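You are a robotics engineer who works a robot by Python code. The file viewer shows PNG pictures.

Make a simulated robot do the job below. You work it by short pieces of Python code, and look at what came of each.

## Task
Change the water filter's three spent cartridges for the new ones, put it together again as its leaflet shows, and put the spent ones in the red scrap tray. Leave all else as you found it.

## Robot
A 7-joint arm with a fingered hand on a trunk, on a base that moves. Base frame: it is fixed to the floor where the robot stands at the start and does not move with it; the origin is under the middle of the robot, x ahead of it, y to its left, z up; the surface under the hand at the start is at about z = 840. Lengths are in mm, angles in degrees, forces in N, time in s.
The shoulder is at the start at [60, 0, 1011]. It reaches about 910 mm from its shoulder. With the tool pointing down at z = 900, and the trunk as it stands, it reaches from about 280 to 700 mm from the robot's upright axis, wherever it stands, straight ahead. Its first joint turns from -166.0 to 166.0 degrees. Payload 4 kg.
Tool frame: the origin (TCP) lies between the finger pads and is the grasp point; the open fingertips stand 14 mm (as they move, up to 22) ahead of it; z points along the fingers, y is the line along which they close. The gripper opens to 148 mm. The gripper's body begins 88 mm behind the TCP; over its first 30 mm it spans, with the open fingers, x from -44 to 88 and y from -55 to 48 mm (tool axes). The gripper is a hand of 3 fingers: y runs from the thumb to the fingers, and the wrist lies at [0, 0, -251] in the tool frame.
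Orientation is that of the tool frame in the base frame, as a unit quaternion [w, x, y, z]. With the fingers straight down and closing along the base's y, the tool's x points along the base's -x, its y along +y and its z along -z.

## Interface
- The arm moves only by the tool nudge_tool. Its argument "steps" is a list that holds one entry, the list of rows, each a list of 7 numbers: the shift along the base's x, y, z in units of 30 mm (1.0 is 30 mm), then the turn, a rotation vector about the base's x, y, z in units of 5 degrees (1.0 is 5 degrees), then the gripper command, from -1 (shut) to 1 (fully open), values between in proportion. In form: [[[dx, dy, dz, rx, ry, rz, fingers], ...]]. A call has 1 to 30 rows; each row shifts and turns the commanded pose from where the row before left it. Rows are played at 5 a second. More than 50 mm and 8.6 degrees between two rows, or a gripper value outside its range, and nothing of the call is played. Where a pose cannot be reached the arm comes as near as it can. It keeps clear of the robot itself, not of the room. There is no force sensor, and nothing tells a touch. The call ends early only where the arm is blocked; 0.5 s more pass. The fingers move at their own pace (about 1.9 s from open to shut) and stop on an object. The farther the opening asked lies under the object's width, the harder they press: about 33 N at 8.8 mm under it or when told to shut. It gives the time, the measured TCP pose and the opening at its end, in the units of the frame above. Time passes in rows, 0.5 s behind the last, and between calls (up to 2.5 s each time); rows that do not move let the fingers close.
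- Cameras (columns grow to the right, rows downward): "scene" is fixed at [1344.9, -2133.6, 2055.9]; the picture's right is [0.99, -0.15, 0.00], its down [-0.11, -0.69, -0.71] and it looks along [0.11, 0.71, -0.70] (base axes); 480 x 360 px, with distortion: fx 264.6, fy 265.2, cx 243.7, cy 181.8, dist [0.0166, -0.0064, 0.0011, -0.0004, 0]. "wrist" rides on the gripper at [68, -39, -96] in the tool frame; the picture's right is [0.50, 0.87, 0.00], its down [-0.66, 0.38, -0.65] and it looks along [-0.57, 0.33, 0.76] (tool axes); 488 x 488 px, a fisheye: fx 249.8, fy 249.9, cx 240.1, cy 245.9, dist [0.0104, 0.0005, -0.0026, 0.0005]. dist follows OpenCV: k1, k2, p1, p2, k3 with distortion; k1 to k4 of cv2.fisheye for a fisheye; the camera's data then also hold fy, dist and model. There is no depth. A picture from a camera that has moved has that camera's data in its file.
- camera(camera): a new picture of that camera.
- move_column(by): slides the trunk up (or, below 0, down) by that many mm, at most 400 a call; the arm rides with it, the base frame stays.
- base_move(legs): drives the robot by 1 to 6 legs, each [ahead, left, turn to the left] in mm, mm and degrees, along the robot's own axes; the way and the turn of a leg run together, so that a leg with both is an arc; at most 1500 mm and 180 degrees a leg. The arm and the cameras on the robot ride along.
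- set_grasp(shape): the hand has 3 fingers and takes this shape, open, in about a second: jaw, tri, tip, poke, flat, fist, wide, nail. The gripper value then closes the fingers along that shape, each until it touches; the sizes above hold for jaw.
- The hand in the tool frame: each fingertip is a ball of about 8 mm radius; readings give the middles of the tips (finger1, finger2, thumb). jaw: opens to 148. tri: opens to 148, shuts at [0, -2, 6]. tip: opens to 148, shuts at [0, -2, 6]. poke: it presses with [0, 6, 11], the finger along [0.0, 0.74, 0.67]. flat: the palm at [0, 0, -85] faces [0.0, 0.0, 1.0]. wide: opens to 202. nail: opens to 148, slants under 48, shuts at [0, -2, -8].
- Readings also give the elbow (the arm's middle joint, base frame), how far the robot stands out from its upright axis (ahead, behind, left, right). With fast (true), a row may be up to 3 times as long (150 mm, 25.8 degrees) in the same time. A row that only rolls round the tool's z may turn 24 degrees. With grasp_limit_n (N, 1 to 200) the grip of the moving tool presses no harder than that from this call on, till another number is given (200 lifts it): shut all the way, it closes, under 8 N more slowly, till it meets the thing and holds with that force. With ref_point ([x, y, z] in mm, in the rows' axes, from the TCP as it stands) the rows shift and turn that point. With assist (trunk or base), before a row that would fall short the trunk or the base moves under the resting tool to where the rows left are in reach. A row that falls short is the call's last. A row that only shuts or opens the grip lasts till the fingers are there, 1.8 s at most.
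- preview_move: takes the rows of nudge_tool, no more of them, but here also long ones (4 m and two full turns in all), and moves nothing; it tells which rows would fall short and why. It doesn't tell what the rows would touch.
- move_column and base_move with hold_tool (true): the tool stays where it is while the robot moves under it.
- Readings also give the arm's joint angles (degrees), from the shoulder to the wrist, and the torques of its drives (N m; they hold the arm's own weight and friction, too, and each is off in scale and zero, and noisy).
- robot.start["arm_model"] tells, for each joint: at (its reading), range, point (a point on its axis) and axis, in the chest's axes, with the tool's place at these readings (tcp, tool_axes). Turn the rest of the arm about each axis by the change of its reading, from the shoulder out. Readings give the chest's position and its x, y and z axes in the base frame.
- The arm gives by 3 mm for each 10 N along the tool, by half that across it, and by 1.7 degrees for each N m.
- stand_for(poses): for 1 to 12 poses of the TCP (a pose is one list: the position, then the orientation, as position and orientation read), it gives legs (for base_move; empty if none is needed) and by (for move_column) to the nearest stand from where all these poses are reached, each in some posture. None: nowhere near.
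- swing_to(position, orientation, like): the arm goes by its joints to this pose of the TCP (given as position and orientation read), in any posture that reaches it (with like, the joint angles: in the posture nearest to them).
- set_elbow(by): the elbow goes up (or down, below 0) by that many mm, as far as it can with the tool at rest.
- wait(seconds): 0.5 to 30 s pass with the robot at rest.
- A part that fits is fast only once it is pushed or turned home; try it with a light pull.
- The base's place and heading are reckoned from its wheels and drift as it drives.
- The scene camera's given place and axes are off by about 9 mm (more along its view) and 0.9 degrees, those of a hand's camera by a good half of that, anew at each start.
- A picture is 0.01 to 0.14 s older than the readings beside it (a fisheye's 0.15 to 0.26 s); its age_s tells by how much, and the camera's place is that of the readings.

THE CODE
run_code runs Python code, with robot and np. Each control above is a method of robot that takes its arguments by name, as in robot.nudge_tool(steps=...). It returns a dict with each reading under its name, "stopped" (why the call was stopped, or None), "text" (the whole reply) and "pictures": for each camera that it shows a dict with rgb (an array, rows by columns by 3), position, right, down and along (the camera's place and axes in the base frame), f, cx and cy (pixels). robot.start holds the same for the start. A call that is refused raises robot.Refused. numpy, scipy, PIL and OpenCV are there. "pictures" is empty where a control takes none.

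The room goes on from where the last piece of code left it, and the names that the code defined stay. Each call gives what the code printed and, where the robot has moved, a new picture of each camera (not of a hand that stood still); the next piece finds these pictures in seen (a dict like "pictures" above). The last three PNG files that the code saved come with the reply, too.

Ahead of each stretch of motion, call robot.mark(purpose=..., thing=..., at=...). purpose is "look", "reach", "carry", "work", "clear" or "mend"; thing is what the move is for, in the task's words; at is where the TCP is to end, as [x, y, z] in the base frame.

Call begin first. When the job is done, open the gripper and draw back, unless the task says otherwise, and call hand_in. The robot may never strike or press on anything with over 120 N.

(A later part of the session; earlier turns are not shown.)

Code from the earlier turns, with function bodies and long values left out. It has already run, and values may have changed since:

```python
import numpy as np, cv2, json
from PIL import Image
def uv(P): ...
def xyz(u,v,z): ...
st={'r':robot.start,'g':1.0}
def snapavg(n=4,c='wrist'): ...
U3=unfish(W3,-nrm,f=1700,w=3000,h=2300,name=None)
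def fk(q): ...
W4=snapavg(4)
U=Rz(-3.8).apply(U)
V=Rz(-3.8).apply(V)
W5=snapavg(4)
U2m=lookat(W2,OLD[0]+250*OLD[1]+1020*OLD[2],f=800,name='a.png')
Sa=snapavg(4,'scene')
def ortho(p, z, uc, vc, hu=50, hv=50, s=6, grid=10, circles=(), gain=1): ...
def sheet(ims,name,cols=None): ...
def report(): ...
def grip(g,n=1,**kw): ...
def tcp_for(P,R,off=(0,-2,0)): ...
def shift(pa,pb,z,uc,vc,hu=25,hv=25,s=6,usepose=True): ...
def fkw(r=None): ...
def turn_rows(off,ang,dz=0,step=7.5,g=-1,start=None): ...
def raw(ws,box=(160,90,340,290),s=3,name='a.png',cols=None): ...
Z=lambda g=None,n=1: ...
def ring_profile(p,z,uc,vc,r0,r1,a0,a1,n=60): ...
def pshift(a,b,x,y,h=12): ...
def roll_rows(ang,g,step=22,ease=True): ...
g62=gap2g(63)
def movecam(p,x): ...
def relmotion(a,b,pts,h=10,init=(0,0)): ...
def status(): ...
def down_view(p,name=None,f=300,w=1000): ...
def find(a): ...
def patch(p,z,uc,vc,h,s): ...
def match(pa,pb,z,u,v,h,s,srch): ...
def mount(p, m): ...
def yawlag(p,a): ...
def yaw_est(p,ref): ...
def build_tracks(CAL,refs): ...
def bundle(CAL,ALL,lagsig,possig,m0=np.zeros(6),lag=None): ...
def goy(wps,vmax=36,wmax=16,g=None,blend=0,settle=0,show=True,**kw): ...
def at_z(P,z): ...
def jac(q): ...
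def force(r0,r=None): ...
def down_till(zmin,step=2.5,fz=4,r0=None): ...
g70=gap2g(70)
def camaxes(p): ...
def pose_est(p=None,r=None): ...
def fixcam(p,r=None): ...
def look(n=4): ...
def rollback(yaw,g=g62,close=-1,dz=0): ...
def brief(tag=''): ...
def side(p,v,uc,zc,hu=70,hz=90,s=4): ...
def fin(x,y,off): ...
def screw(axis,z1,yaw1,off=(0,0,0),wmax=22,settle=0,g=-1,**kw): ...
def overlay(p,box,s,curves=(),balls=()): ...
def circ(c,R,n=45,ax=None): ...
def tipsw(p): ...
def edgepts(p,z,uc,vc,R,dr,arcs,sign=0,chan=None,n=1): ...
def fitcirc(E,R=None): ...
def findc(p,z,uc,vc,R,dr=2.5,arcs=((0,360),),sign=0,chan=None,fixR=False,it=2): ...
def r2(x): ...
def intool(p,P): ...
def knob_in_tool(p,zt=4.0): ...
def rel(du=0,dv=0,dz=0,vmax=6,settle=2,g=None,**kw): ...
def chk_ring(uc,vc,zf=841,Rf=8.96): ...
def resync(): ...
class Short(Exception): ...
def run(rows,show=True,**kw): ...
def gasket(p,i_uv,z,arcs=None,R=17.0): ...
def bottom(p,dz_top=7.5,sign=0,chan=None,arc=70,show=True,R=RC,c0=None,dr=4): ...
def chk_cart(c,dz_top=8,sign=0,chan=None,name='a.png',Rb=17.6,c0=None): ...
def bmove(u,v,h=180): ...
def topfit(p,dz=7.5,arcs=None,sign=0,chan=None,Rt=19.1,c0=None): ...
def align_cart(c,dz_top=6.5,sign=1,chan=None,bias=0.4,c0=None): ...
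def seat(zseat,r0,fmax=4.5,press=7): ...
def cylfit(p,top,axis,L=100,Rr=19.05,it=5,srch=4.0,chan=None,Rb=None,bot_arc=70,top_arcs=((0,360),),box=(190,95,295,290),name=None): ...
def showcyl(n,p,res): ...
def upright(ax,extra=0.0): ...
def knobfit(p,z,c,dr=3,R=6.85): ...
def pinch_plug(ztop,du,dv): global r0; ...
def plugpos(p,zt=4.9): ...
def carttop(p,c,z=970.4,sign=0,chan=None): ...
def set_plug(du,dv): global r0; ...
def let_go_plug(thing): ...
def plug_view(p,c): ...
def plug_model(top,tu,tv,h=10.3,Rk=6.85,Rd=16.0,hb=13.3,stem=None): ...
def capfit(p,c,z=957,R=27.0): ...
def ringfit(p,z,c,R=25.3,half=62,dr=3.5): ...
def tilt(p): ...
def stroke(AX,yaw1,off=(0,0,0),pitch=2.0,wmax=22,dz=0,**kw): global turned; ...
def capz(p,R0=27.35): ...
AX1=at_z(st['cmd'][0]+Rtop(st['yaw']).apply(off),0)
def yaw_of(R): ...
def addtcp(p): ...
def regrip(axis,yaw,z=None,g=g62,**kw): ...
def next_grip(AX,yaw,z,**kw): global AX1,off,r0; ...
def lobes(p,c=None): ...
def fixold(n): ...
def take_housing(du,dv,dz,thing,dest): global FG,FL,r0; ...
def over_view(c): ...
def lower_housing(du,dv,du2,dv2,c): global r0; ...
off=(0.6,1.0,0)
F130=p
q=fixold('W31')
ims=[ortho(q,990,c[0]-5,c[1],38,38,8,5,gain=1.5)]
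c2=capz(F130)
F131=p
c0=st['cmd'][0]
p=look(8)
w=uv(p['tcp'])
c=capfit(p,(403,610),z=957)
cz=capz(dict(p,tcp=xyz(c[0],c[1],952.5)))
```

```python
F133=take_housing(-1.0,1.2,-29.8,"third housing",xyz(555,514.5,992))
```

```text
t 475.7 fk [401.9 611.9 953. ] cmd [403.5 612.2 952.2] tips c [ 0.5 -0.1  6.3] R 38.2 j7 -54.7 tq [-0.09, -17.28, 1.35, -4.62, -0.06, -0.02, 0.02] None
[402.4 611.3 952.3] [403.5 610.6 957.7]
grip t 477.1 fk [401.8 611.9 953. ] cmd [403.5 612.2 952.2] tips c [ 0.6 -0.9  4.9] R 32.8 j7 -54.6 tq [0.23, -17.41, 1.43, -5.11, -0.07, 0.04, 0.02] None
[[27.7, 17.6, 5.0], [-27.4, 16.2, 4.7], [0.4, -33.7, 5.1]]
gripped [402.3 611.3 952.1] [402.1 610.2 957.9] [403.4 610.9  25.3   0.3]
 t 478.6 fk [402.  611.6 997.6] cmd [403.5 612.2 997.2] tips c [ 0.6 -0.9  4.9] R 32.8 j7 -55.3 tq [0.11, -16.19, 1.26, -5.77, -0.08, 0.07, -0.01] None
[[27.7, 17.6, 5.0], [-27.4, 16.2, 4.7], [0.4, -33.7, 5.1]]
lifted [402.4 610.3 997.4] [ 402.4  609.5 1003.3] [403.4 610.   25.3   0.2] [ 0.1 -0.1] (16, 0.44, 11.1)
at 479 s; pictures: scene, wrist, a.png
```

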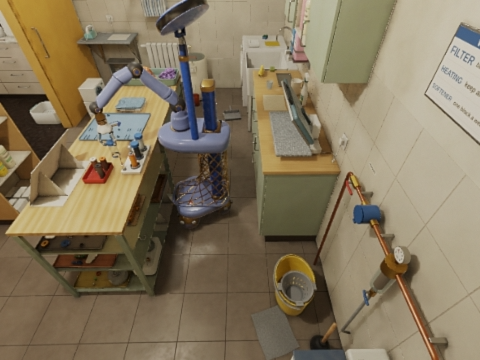

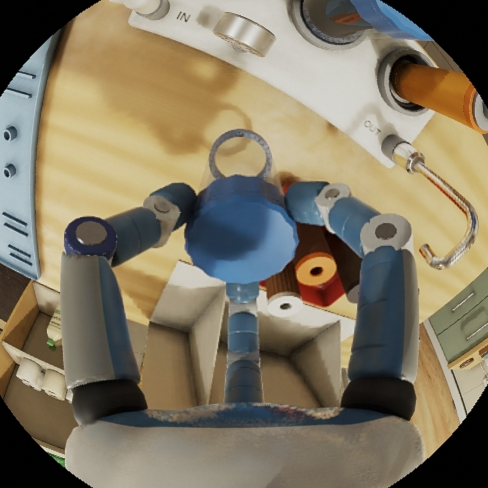

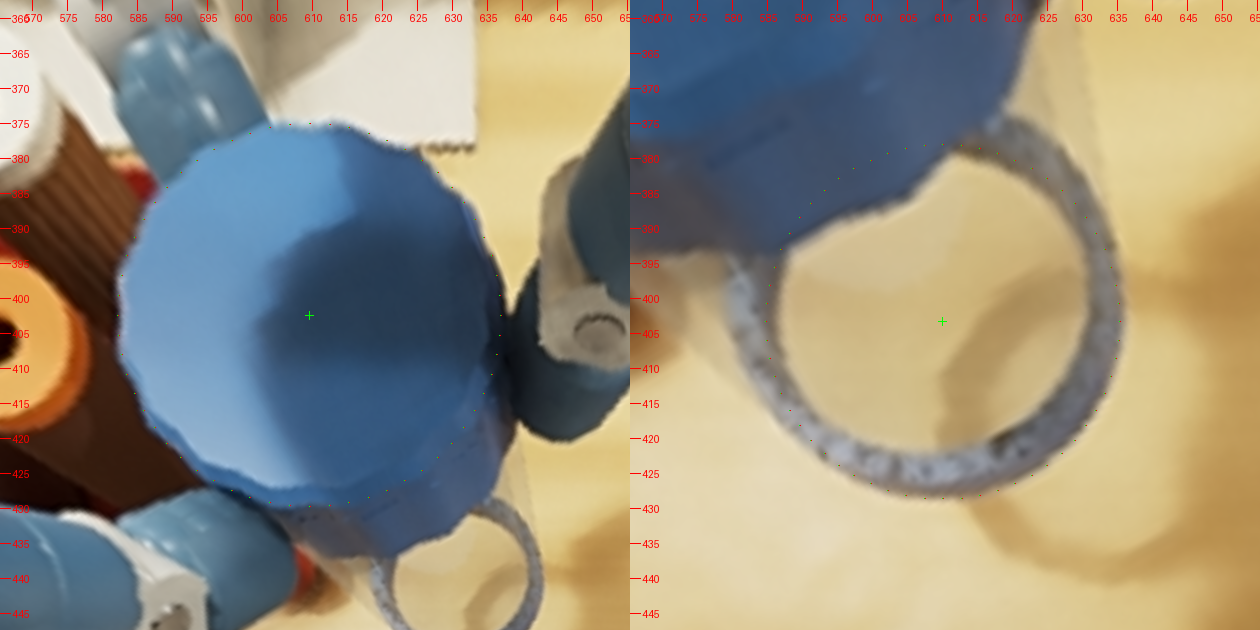

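```python
wps=[(xyz(410,606,1078),66,-1),(xyz(470,572,1126),116,-1),(xyz(556.3,515.3,1121),168,-1,28),(xyz(556.3,515.3,1092),172,-1,10)]
goy(wps,vmax=34,blend=1.0,preview=True,wmax=18)
goy(wps,vmax=34,blend=1.0,settle=3,show=False,wmax=18); brief(); print(st['r']['fingertips'],st['r']['joint angles'])
F134=over_view((554.5,514.5))
```

```text
13 rows: every row is in reach
fingertips at the last pose, as now bent (base frame): [[901.0, -672.0, 1088.0], [936.0, -715.0, 1087.0], [881.0, -726.0, 1087.0]]
 t 482.0 fk [ 553.5  514.8 1093.4] cmd [ 556.3  515.3 1092. ] tips c [ 0.1 -0.6  4.9] R 33.1 j7 -168.6 tq [0.09, -11.49, 2.41, -5.79, -0.08, -0.04, 0.04] None
[[27.7, 17.6, 5.0], [-28.0, 16.8, 4.7], [0.4, -33.7, 5.1]] [-12.4, 20.7, 45.9, 102.3, -16.5, 64.2, -168.6]
tcp [ 554.8  514.  1092.6] cap [ 555.1  514.4 1098.8] ring [554.8 513.8  25.3   0.3] knob [556.2 515.3   6.8   0.1] tilt [0.1 0.3]
at 482 s; pictures: scene, wrist, a.png
```

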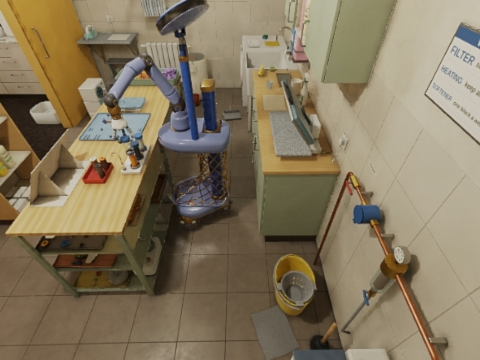

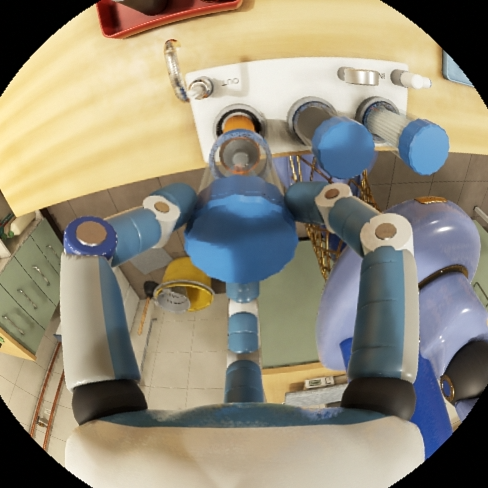

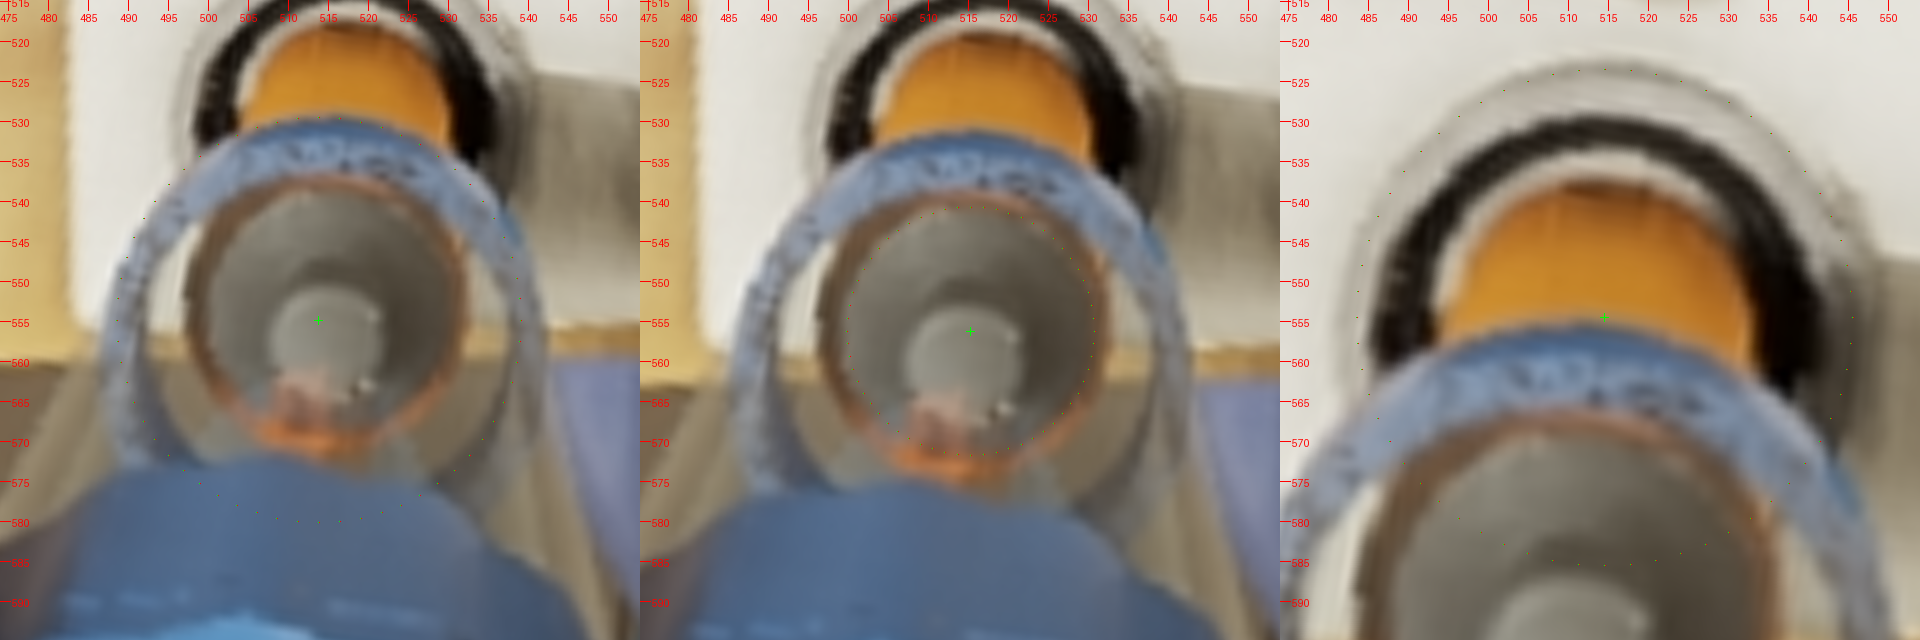

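```python
F135=lower_housing(1.1,0.4,-1.7,-0.4,(553.8,514.5))
```

```text
t 482.8 fk [ 555.5  514.9 1086.9] cmd [ 557.4  515.7 1085. ] tips c [ 0.1 -0.6  4.9] R 33.1 j7 -168.1 tq [-0.01, -11.83, 2.65, -5.77, -0.1, -0.04, 0.04] None
 t 483.9 fk [ 555.2  515.6 1075.4] cmd [ 557.4  515.7 1074. ] tips c [ 0.7 -1.   5. ] R 32.7 j7 -167.5 tq [0.48, -11.39, 2.4, -5.71, -0.15, -0.07, -0.03] None
[ 1.  -0.4  0.7]
 t 485.8 fk [ 553.8  514.3 1003.7] cmd [ 555.7  515.3 1002. ] tips c [ 0.6 -0.3  5.3] R 32.5 j7 -162.3 tq [0.3, -13.88, 3.22, -4.82, -0.05, -0.08, -0.01] None
(array([-3.7, -4.6, -3. ]), array([ 1.1, -0.8, -0.1]))
[ 554.7  513.6 1003.2] [ 555.4  513.7 1009. ] [0.1 0.3]
at 486 s; pictures: scene, wrist, a.png
```

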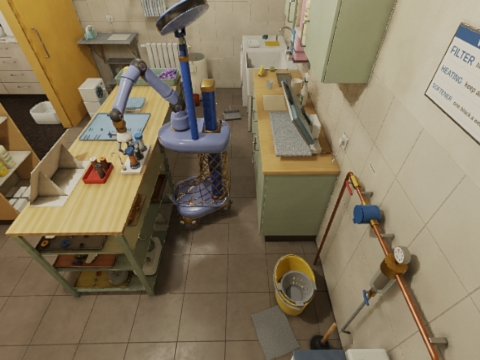

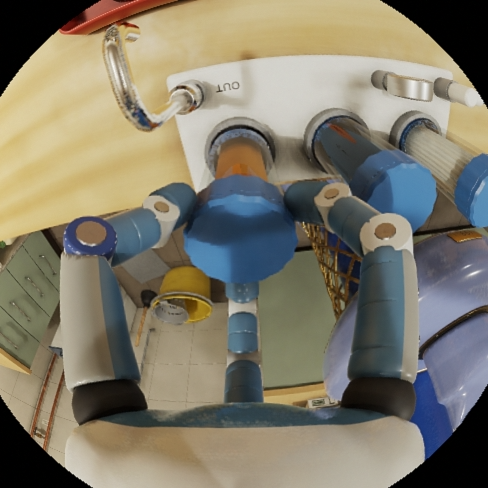

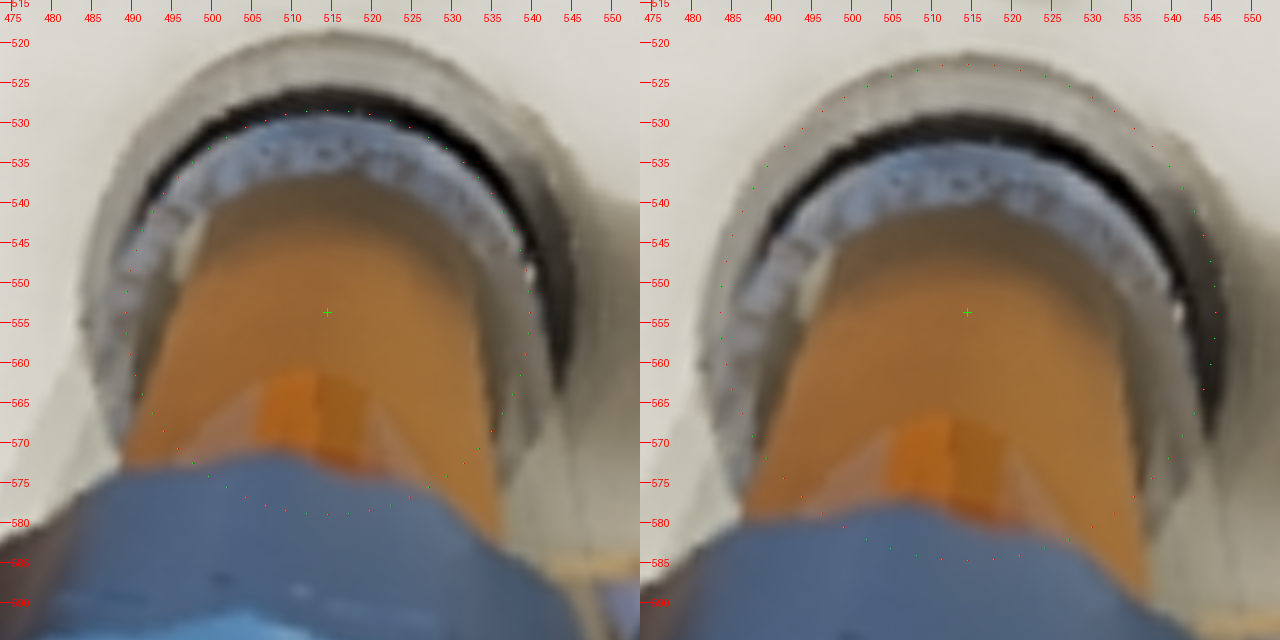

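```python
r0=st['r']
rel(-1.4,0,-9,vmax=5,settle=0); print(force(r0)[0]); brief()
hit=down_till(987,2.5,3.5,r0); print(hit); brief(); print(st['r']['fingertips'],st['r']['joint angles'],st['r']["joints allow a turn about the tool's z of"])
p=look(8); F136=p; print(uv(p['tcp']),capz(p),lobes(p)[2])
for y in (-194,-198,-202): goy([(st['cmd'][0],y,-1)],wmax=22,preview=True)
w=uv(p['tcp']); ortho(p,877,w[0],w[1],40,40,8,5,circles=[(552.5,514.3,31)]).save('a.png')
```

```text
[ 0.1 -0.4  0.3]
 t 486.7 fk [551.8 515.1 994.3] cmd [554.3 515.3 993. ] tips c [ 0.6 -0.3  5.3] R 32.5 j7 -161.8 tq [0.55, -13.73, 3.16, -4.71, -0.04, -0.07, -0.01] None
  cmd 990.5 fk [553.  515.3 992.2] F [ 0.3 -0.8 -0.7] M [0.14, -0.03, -0.0]
  cmd 988.0 fk [555.7 516.3 988.3] F [ 5.2 -1.3  2.3] M [-0.09, 0.26, 0.08]
  cmd 987.0 fk [556.  515.9 988.3] F [6.6 2.1 5.5] M [-0.57, 0.3, 0.07]
True
 t 488.1 fk [556.  515.9 988.3] cmd [554.3 515.3 987. ] tips c [-0.1 -0.8  4.7] R 32.2 j7 -161.6 tq [1.63, -12.39, 0.74, -5.9, -0.98, -0.44, 0.06] None
[[27.0, 16.6, 4.8], [-27.6, 15.8, 4.6], [-0.3, -33.0, 4.8]] [-16.8, 30.0, 40.9, 110.1, -25.5, 49.6, -161.6] [360.0, -40.0]
[555.7 515.  988.8] [556.4 515.2 995.2] (16, 0.36, 19.2)
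18 rows: every row is in reach
fingertips at the last pose, as now bent (base frame): [[903.0, -672.0, 983.0], [933.0, -718.0, 983.0], [877.0, -723.0, 983.0]]
18 rows: every row is in reach
fingertips at the last pose, as now bent (base frame): [[905.0, -672.0, 983.0], [932.0, -720.0, 983.0], [876.0, -721.0, 983.0]]
18 rows: every row is in reach
fingertips at the last pose, as now bent (base frame): [[908.0, -672.0, 983.0], [931.0, -722.0, 983.0], [875.0, -719.0, 983.0]]
at 488 s; pictures: scene, wrist, a.png
```

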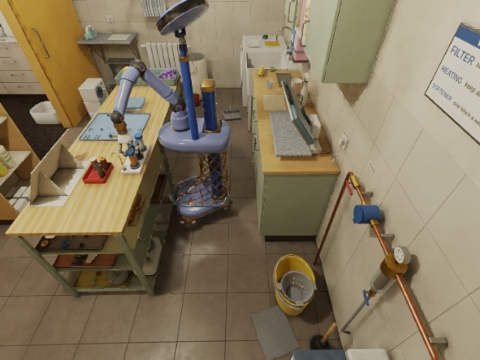

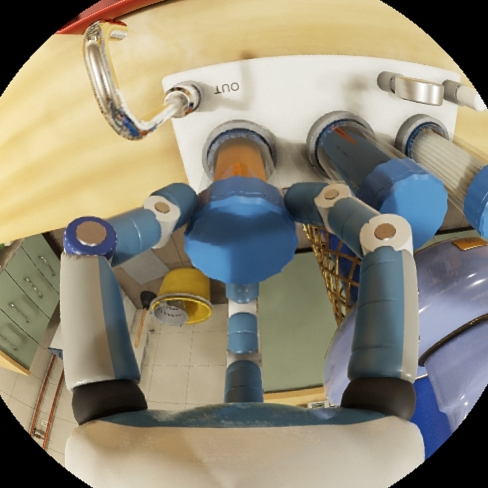

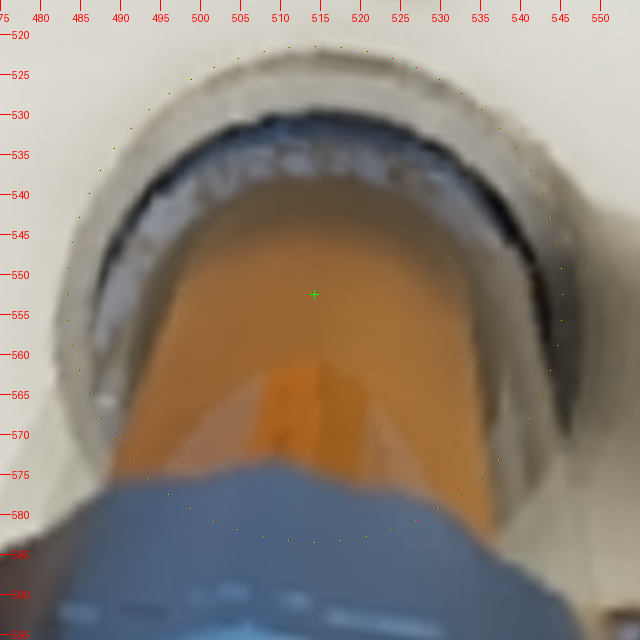

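```python
robot.mark(purpose="work",thing="third housing",at=[float(x) for x in xyz(555,514.5,984)])
AX=xyz(556.6,515.7,0); turned=0; off=(0.2,-0.4,0)
t=stroke(AX,110,off=off,wmax=18,dz=0.3)
if t<0.18: t=stroke(AX,-197,off=off,settle=1)
p=look(6); F137=p; print(capz(p),uv(p['tcp']),lobes(p)[2],st['r']['joint angles'])
```

```text
turned 62 yaw 110 fk [555.8 515.7 988.7] cmdz 987.0 j7 -107.0 tq7 0.05 F [1.8 0.5 4.1] [[27.6, 16.2, 5.4], [-27.3, 16.5, 4.2], [-0.3, -33.0, 4.8]]
turned 369 yaw -197 fk [555.8 516.8 986.9] cmdz 985.2 j7 164.3 tq7 0.1 F [ 3.6 -3.6  0.5] [[27.6, 16.2, 5.4], [-28.0, 15.3, 4.8], [-0.3, -33.0, 4.8]]
[556.  515.8 993.6] [556.1 516.  986.9] (16, 0.32, 10.1) [-83.1, 30.2, -41.9, 110.6, 25.9, 49.1, 164.3]
at 493 s; pictures: scene, wrist
```

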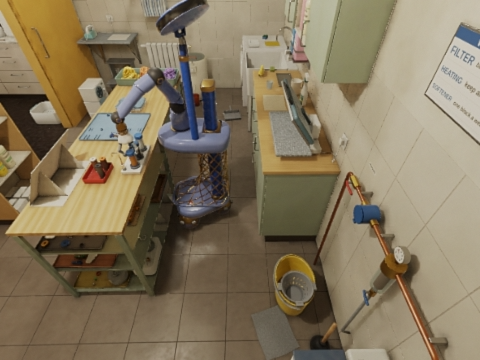

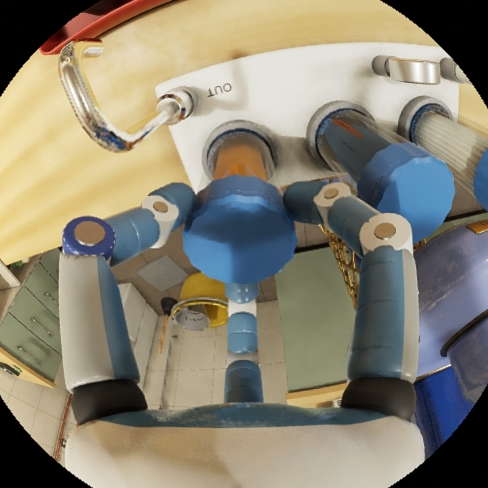

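```python
F138=next_grip(xyz(556.6,515.6,0),172,987.0); print(lobes(F138)[2])
t=stroke(AX1,-197,off=off,dz=-0.8,settle=1)
p=look(6); F139=p; print(capz(p),uv(p['tcp']),lobes(p)[2],st['r']['joint angles'])
```

```text
regrip: cap [556.6 515.1 993.2] tcp [555.4 514.6 986.8] [[27.6, 16.2, 5.4], [-28.0, 15.3, 4.8], [-0.3, -33.0, 4.8]] j7 -161.3 0.03
(16, 0.35, 10.2)
turned 738 yaw -197 fk [554.9 516.  984.6] cmdz 984.2 j7 163.4 tq7 0.01 F [ 0.8 -3.  -2.8] [[28.8, 17.3, 5.6], [-28.9, 15.9, 4.9], [-0.3, -33.0, 4.8]]
[556.8 514.7 991.4] [555.2 514.7 984.7] (16, 0.46, 1.9) [-83.4, 30.8, -42.5, 110.6, 27.1, 49.0, 163.4]
at 503 s; pictures: scene, wrist
```

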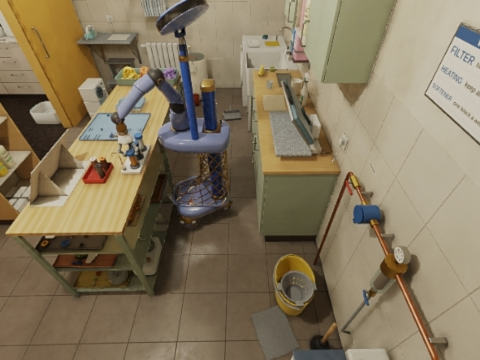

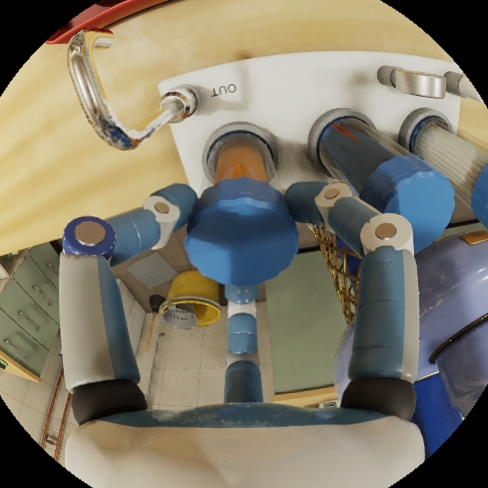

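```python
F140=next_grip(xyz(556.8,515.6,0),172,986.0,grasp_limit_n=10); print(lobes(F140)[2])
t=stroke(AX1,172-348,off=off,dz=-1.2)
if t<0.48: t=stroke(AX1,st['yaw']-13,off=off,dz=-0.4,wmax=7)
p=look(8); F141=p; print(capz(p),uv(p['tcp']),lobes(p)[2],st['r']['joint angles'])
sheet([ortho(f,868,545,580,85,190,3.5,10) for f in (F139,F141)],'a.png',1)
```

```text
regrip: cap [555.6 515.2 991.3] tcp [555.9 514.6 985.3] [[28.9, 16.5, 6.1], [-27.8, 17.3, 5.8], [-0.7, -34.4, 6.1]] j7 -161.4 0.03
(16, 0.45, 1.5)
turned 1086 yaw -176 fk [556.8 515.2 983.9] cmdz 982.9 j7 144.3 tq7 0.35 F [ 4.  -6.2 -3. ] [[30.4, 15.5, 5.6], [-26.6, 18.3, 5.3], [-0.7, -34.4, 6.1]]
turned 1099 yaw -189 fk [556.2 514.8 983.9] cmdz 982.4 j7 155.1 tq7 0.57 F [ 2.9 -8.5 -3.1] [[30.4, 15.5, 5.6], [-27.5, 16.7, 4.9], [-0.7, -34.4, 6.1]]
[555.6 515.4 990.4] [556.6 514.2 983.6] (16, 0.4, 10.1) [-82.6, 30.4, -41.2, 110.8, 26.2, 48.3, 155.1]
at 514 s; pictures: scene, wrist, a.png
```

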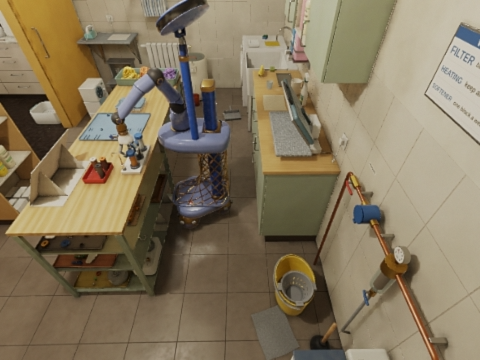

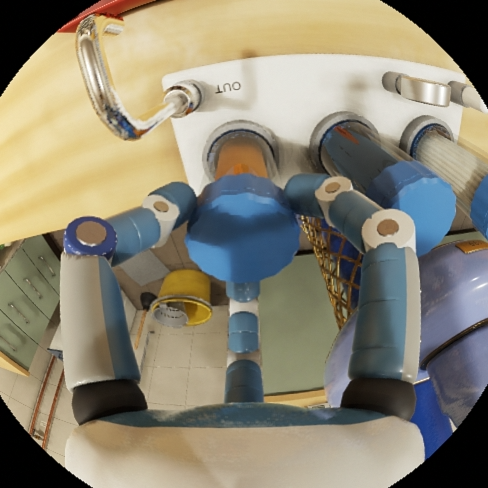

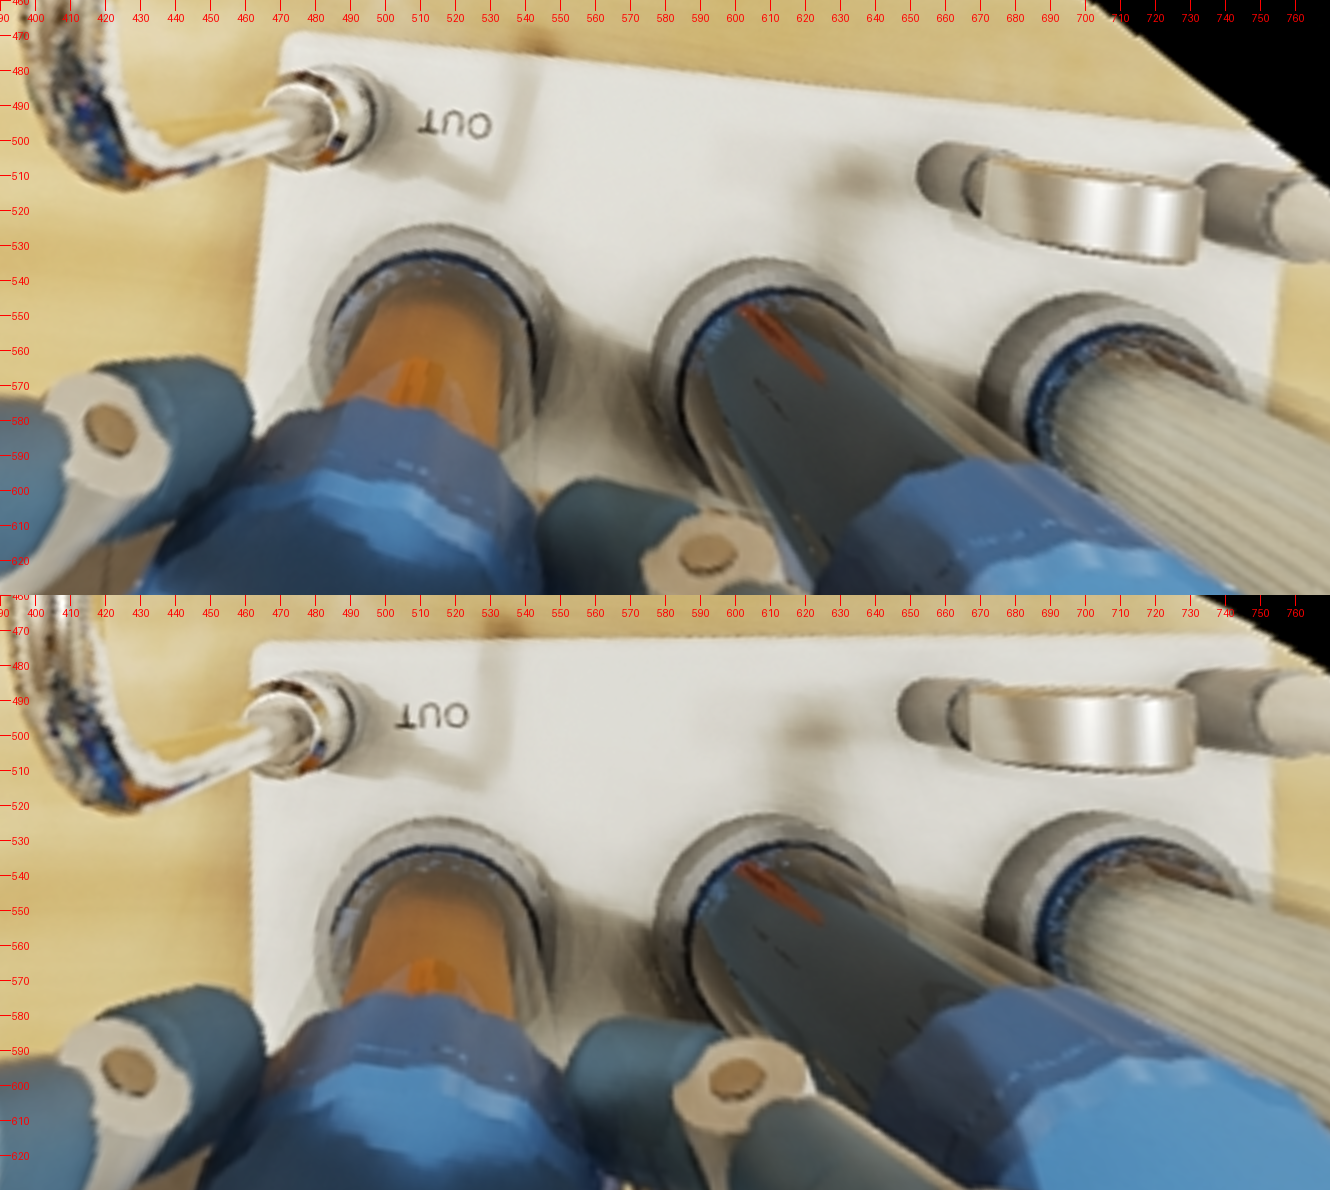

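```python
dest=xyz(625,600,1135)
robot.mark(purpose="clear",thing="third housing",at=[float(x) for x in dest])
c0=st['cmd'][0]
wps=[(c0+[0,0,50],None,g62,18),(c0+15*U+20*V+[0,0,100],-140,g70),(dest,0,1)]
run([[0,0,0,0,0,0,g62]],False,grasp_limit_n=200); print(st['r']['fingertips'])
goy(wps,vmax=32,wmax=22,blend=.7,preview=True)
goy(wps,vmax=32,wmax=22,blend=.7,settle=4,show=False); brief(); print(st['r']['finger_gap'])
p=look(8); F142=p
Image.fromarray(np.clip(p['rgb'],0,255).astype(np.uint8)).resize((1220,1220),Image.BICUBIC).save('a.png')
s=snapavg(8,'scene'); Image.fromarray(np.clip(s['rgb'],0,255).astype(np.uint8)).crop((40,80,200,210)).resize((1120,910),Image.BICUBIC).save('b.png')
```

```text
[[35.6, 17.5, 6.2], [-32.9, 20.5, 5.8], [0.9, -40.5, 5.6]]
13 rows: every row is in reach
fingertips at the last pose, as now bent (base frame): [[1005.0, -672.0, 1129.0], [953.0, -628.0, 1129.0], [1018.0, -605.0, 1129.0]]
 t 519.0 fk [ 625.7  599.9 1135.2] cmd [ 625.  600. 1135.] tips c [-0.4  0.3  6.1] R 81.9 j7 -7.9 tq [0.38, -5.0, 0.75, -5.96, -0.05, 0.03, 0.06] None
148.0
at 519 s; pictures: scene, wrist, a.png, b.png
```

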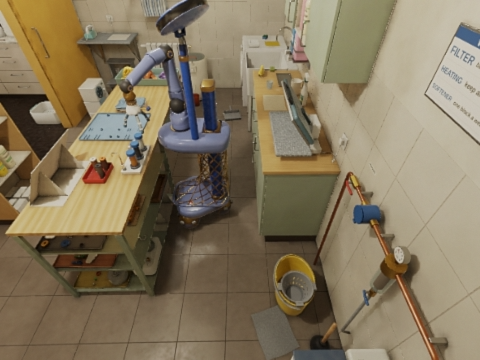

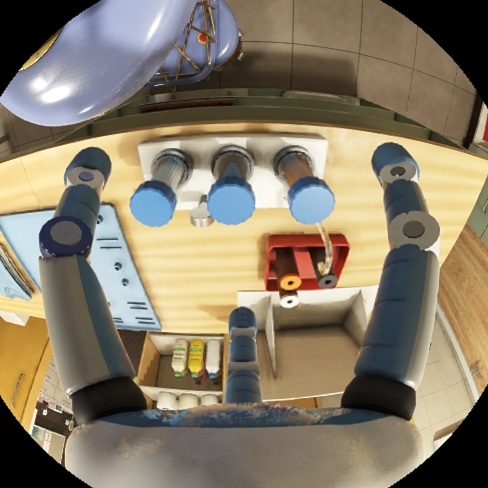

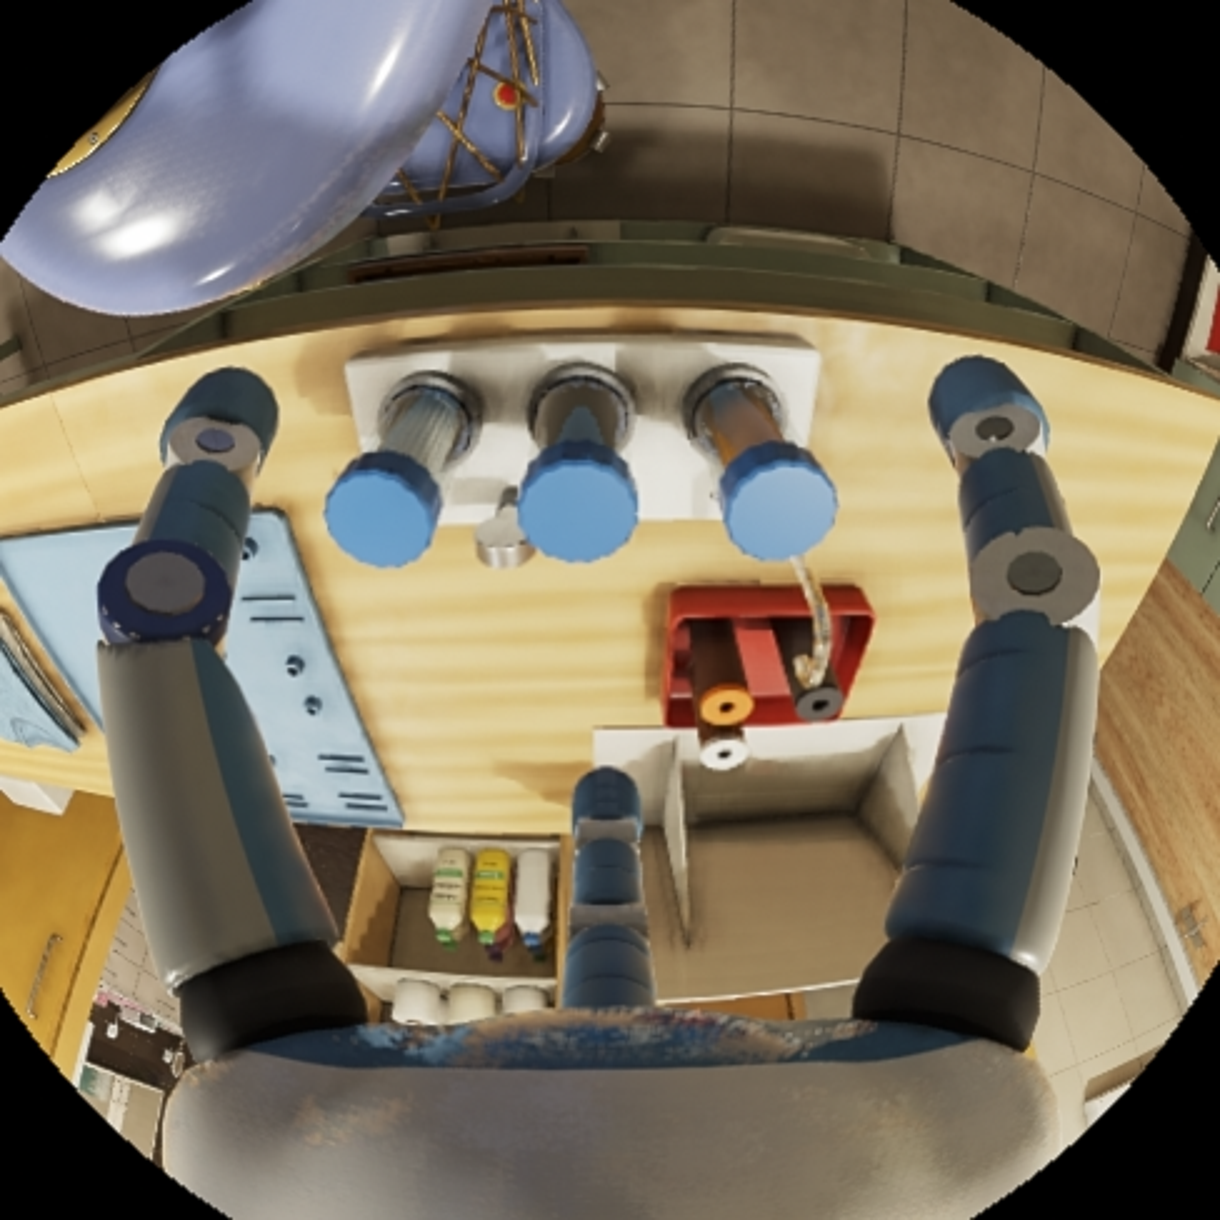

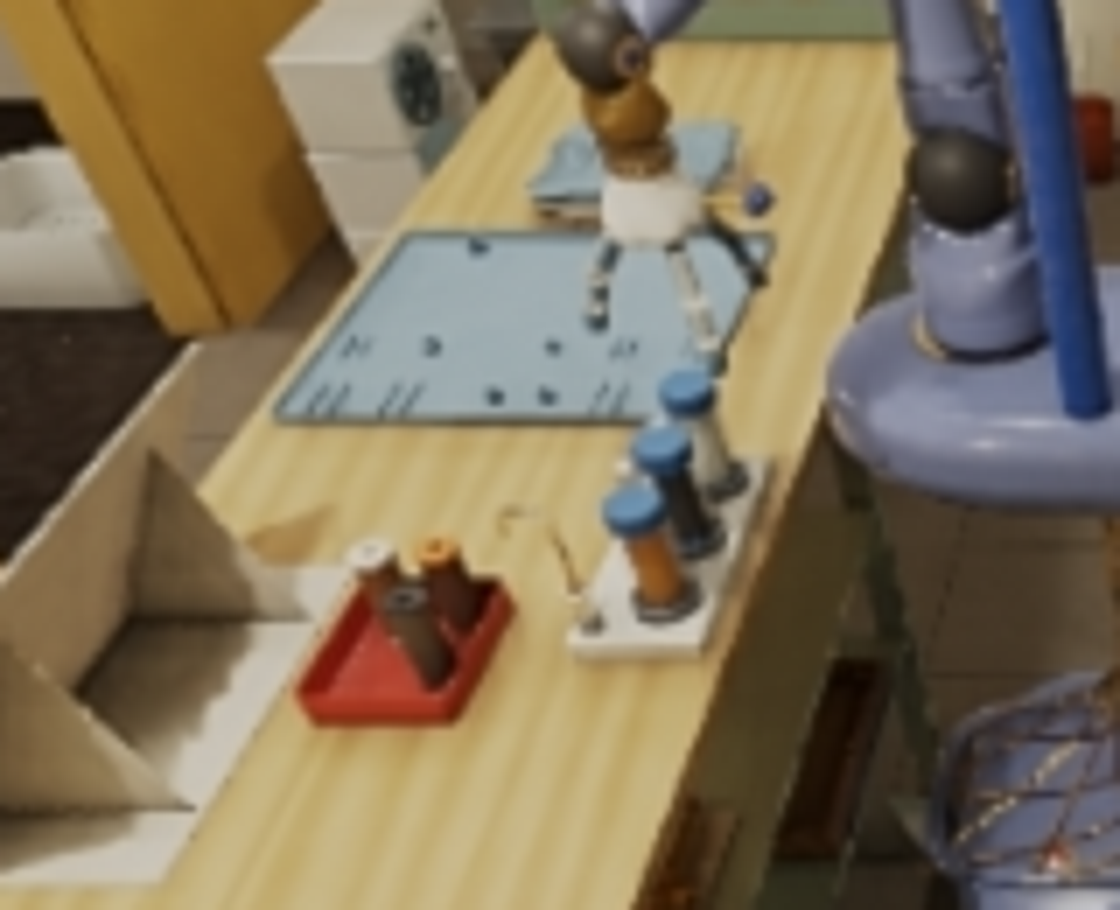

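```python
p=F142
for c in [(555,704.5),(555,609.5),(555,514.5)]:
    f=findc(p,990.3,c[0],c[1],27.35,dr=4,arcs=[(95,265)],it=3); print(r2(f))
I=lambda q:Image.fromarray(np.clip(q['rgb'],0,255).astype(np.uint8))
sheet([I(Sa).crop((20,60,220,240)).resize((800,720),Image.BICUBIC),I(s).crop((20,60,220,240)).resize((800,720),Image.BICUBIC)],'a.png')
sheet([I(W5).resize((976,976),Image.BICUBIC),I(W4).resize((976,976),Image.BICUBIC)],'b.png')
import glob,os; print(sorted(glob.glob('*.png'),key=os.path.getmtime))
```

```text
[555.04, 703.42, 27.79, 0.21]
[555.79, 608.99, 27.54, 0.29]
[557.47, 514.65, 27.91, 0.34]
['s1.png', 's2.png', 's3.png', 'lab.png', 's4.png', 'w1.png', 'u.png', 'c.png', 'a.png', 'b.png']
at 519 s; pictures: a.png, b.png
```

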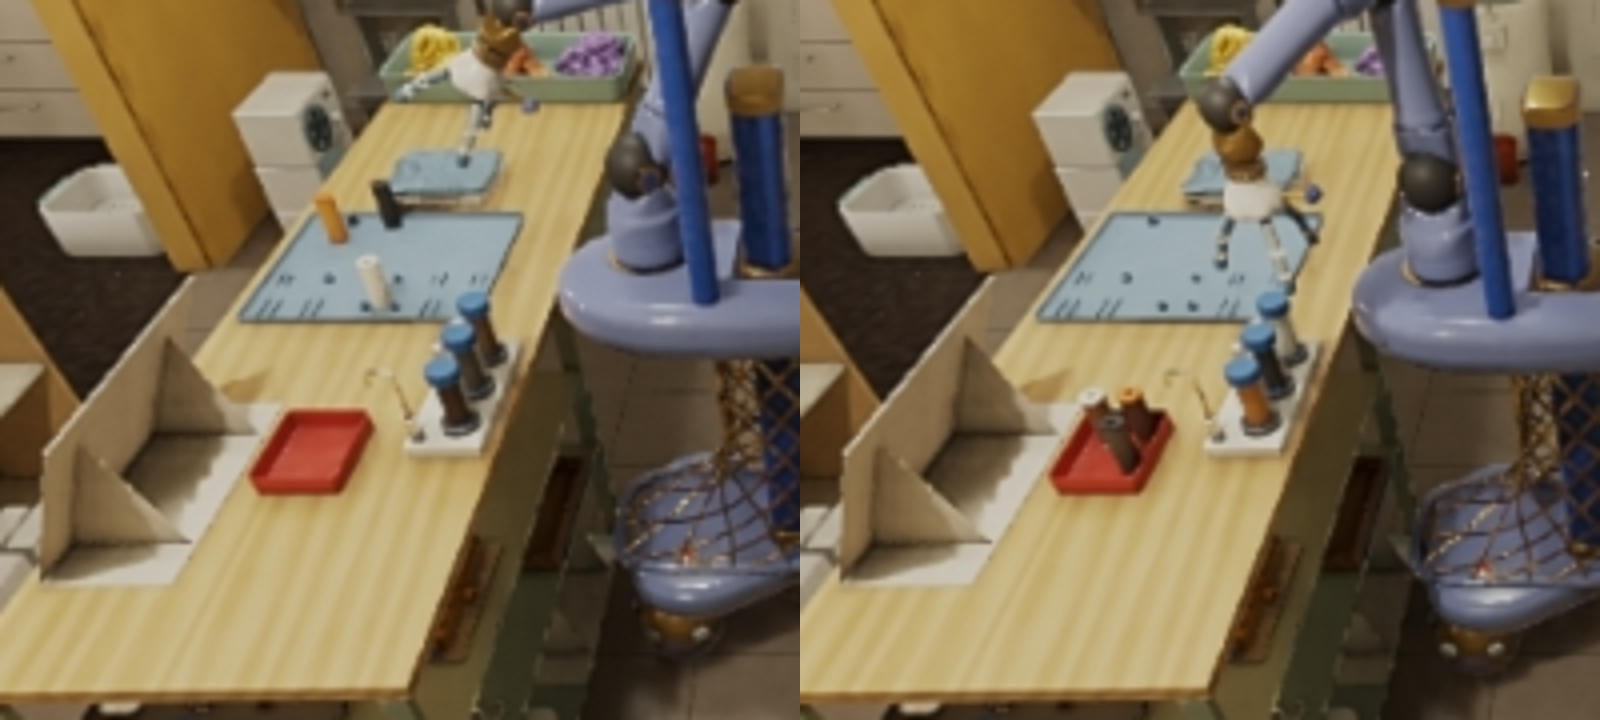

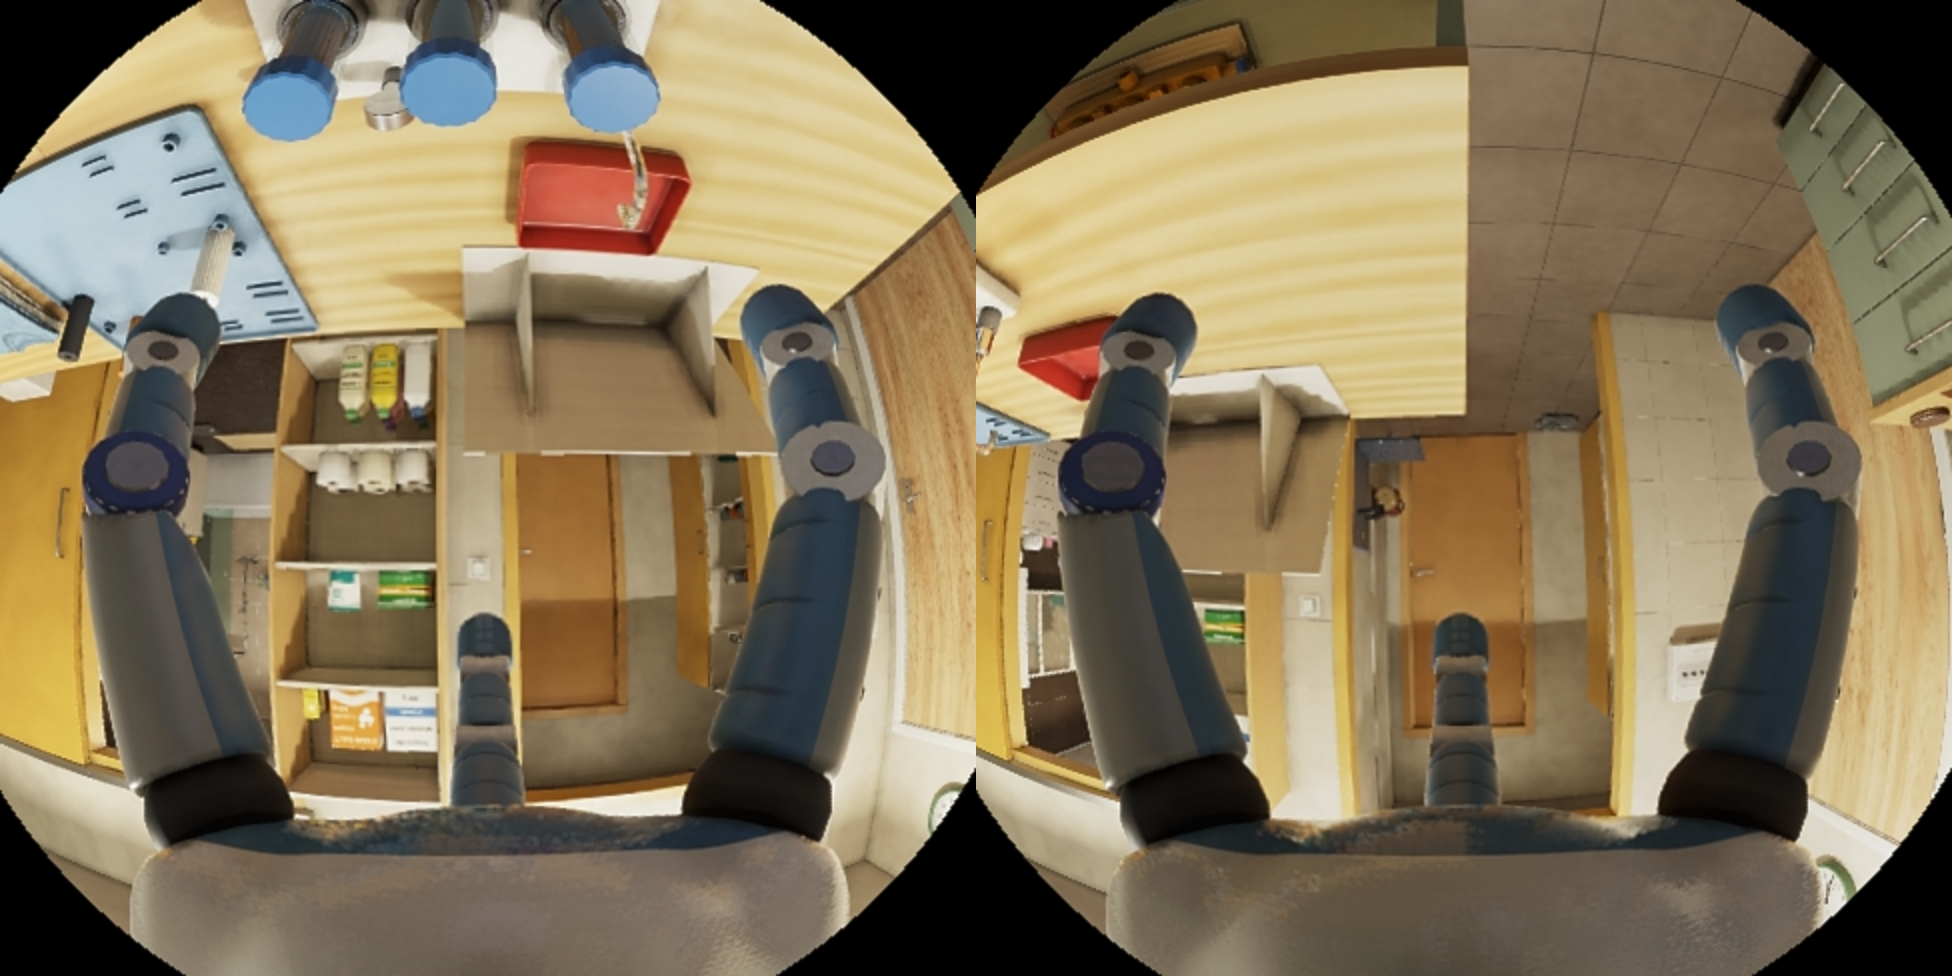

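```python
sheet([I(U3),I(U2m)],'a.png'); print(U3['rgb'].shape)
```

```text
(2300, 3000, 3)
at 519 s; pictures: none, as the robot has not moved
```

```python
im=I(U3); im.thumbnail((1500,1500)); im.save('a.png')
```

```text
at 519 s; pictures: a.png
```

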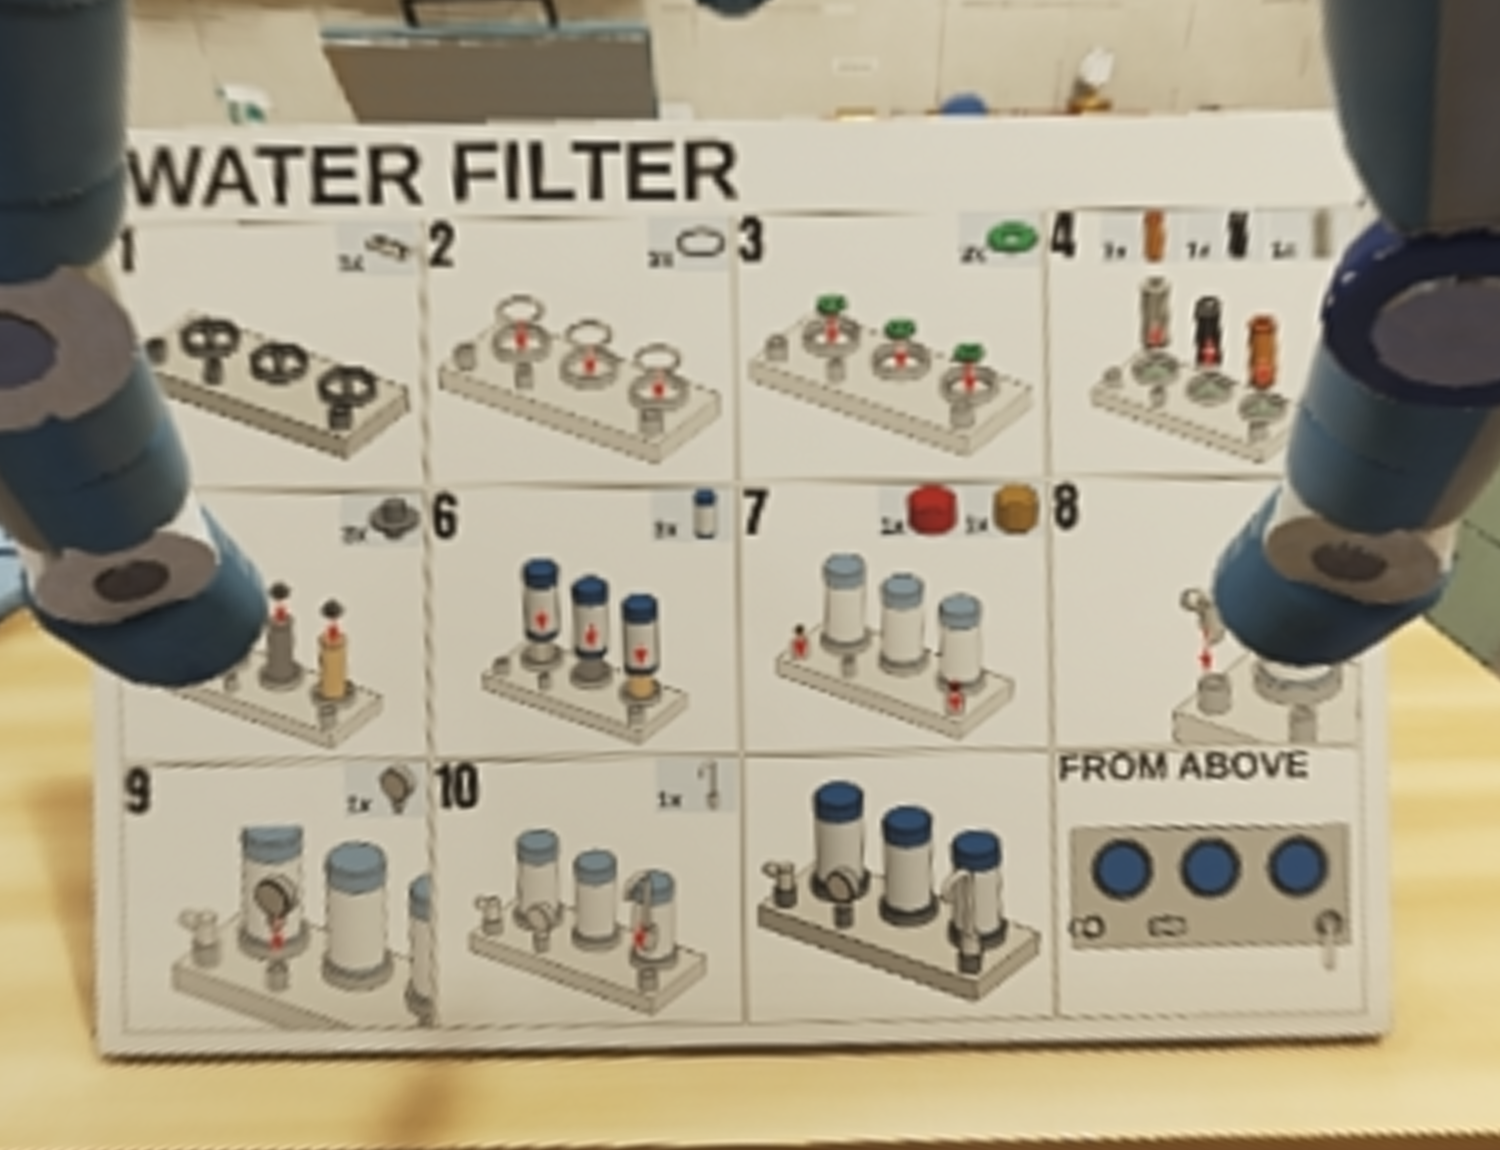

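Request:
hand_in()

```text
Handed in.
```

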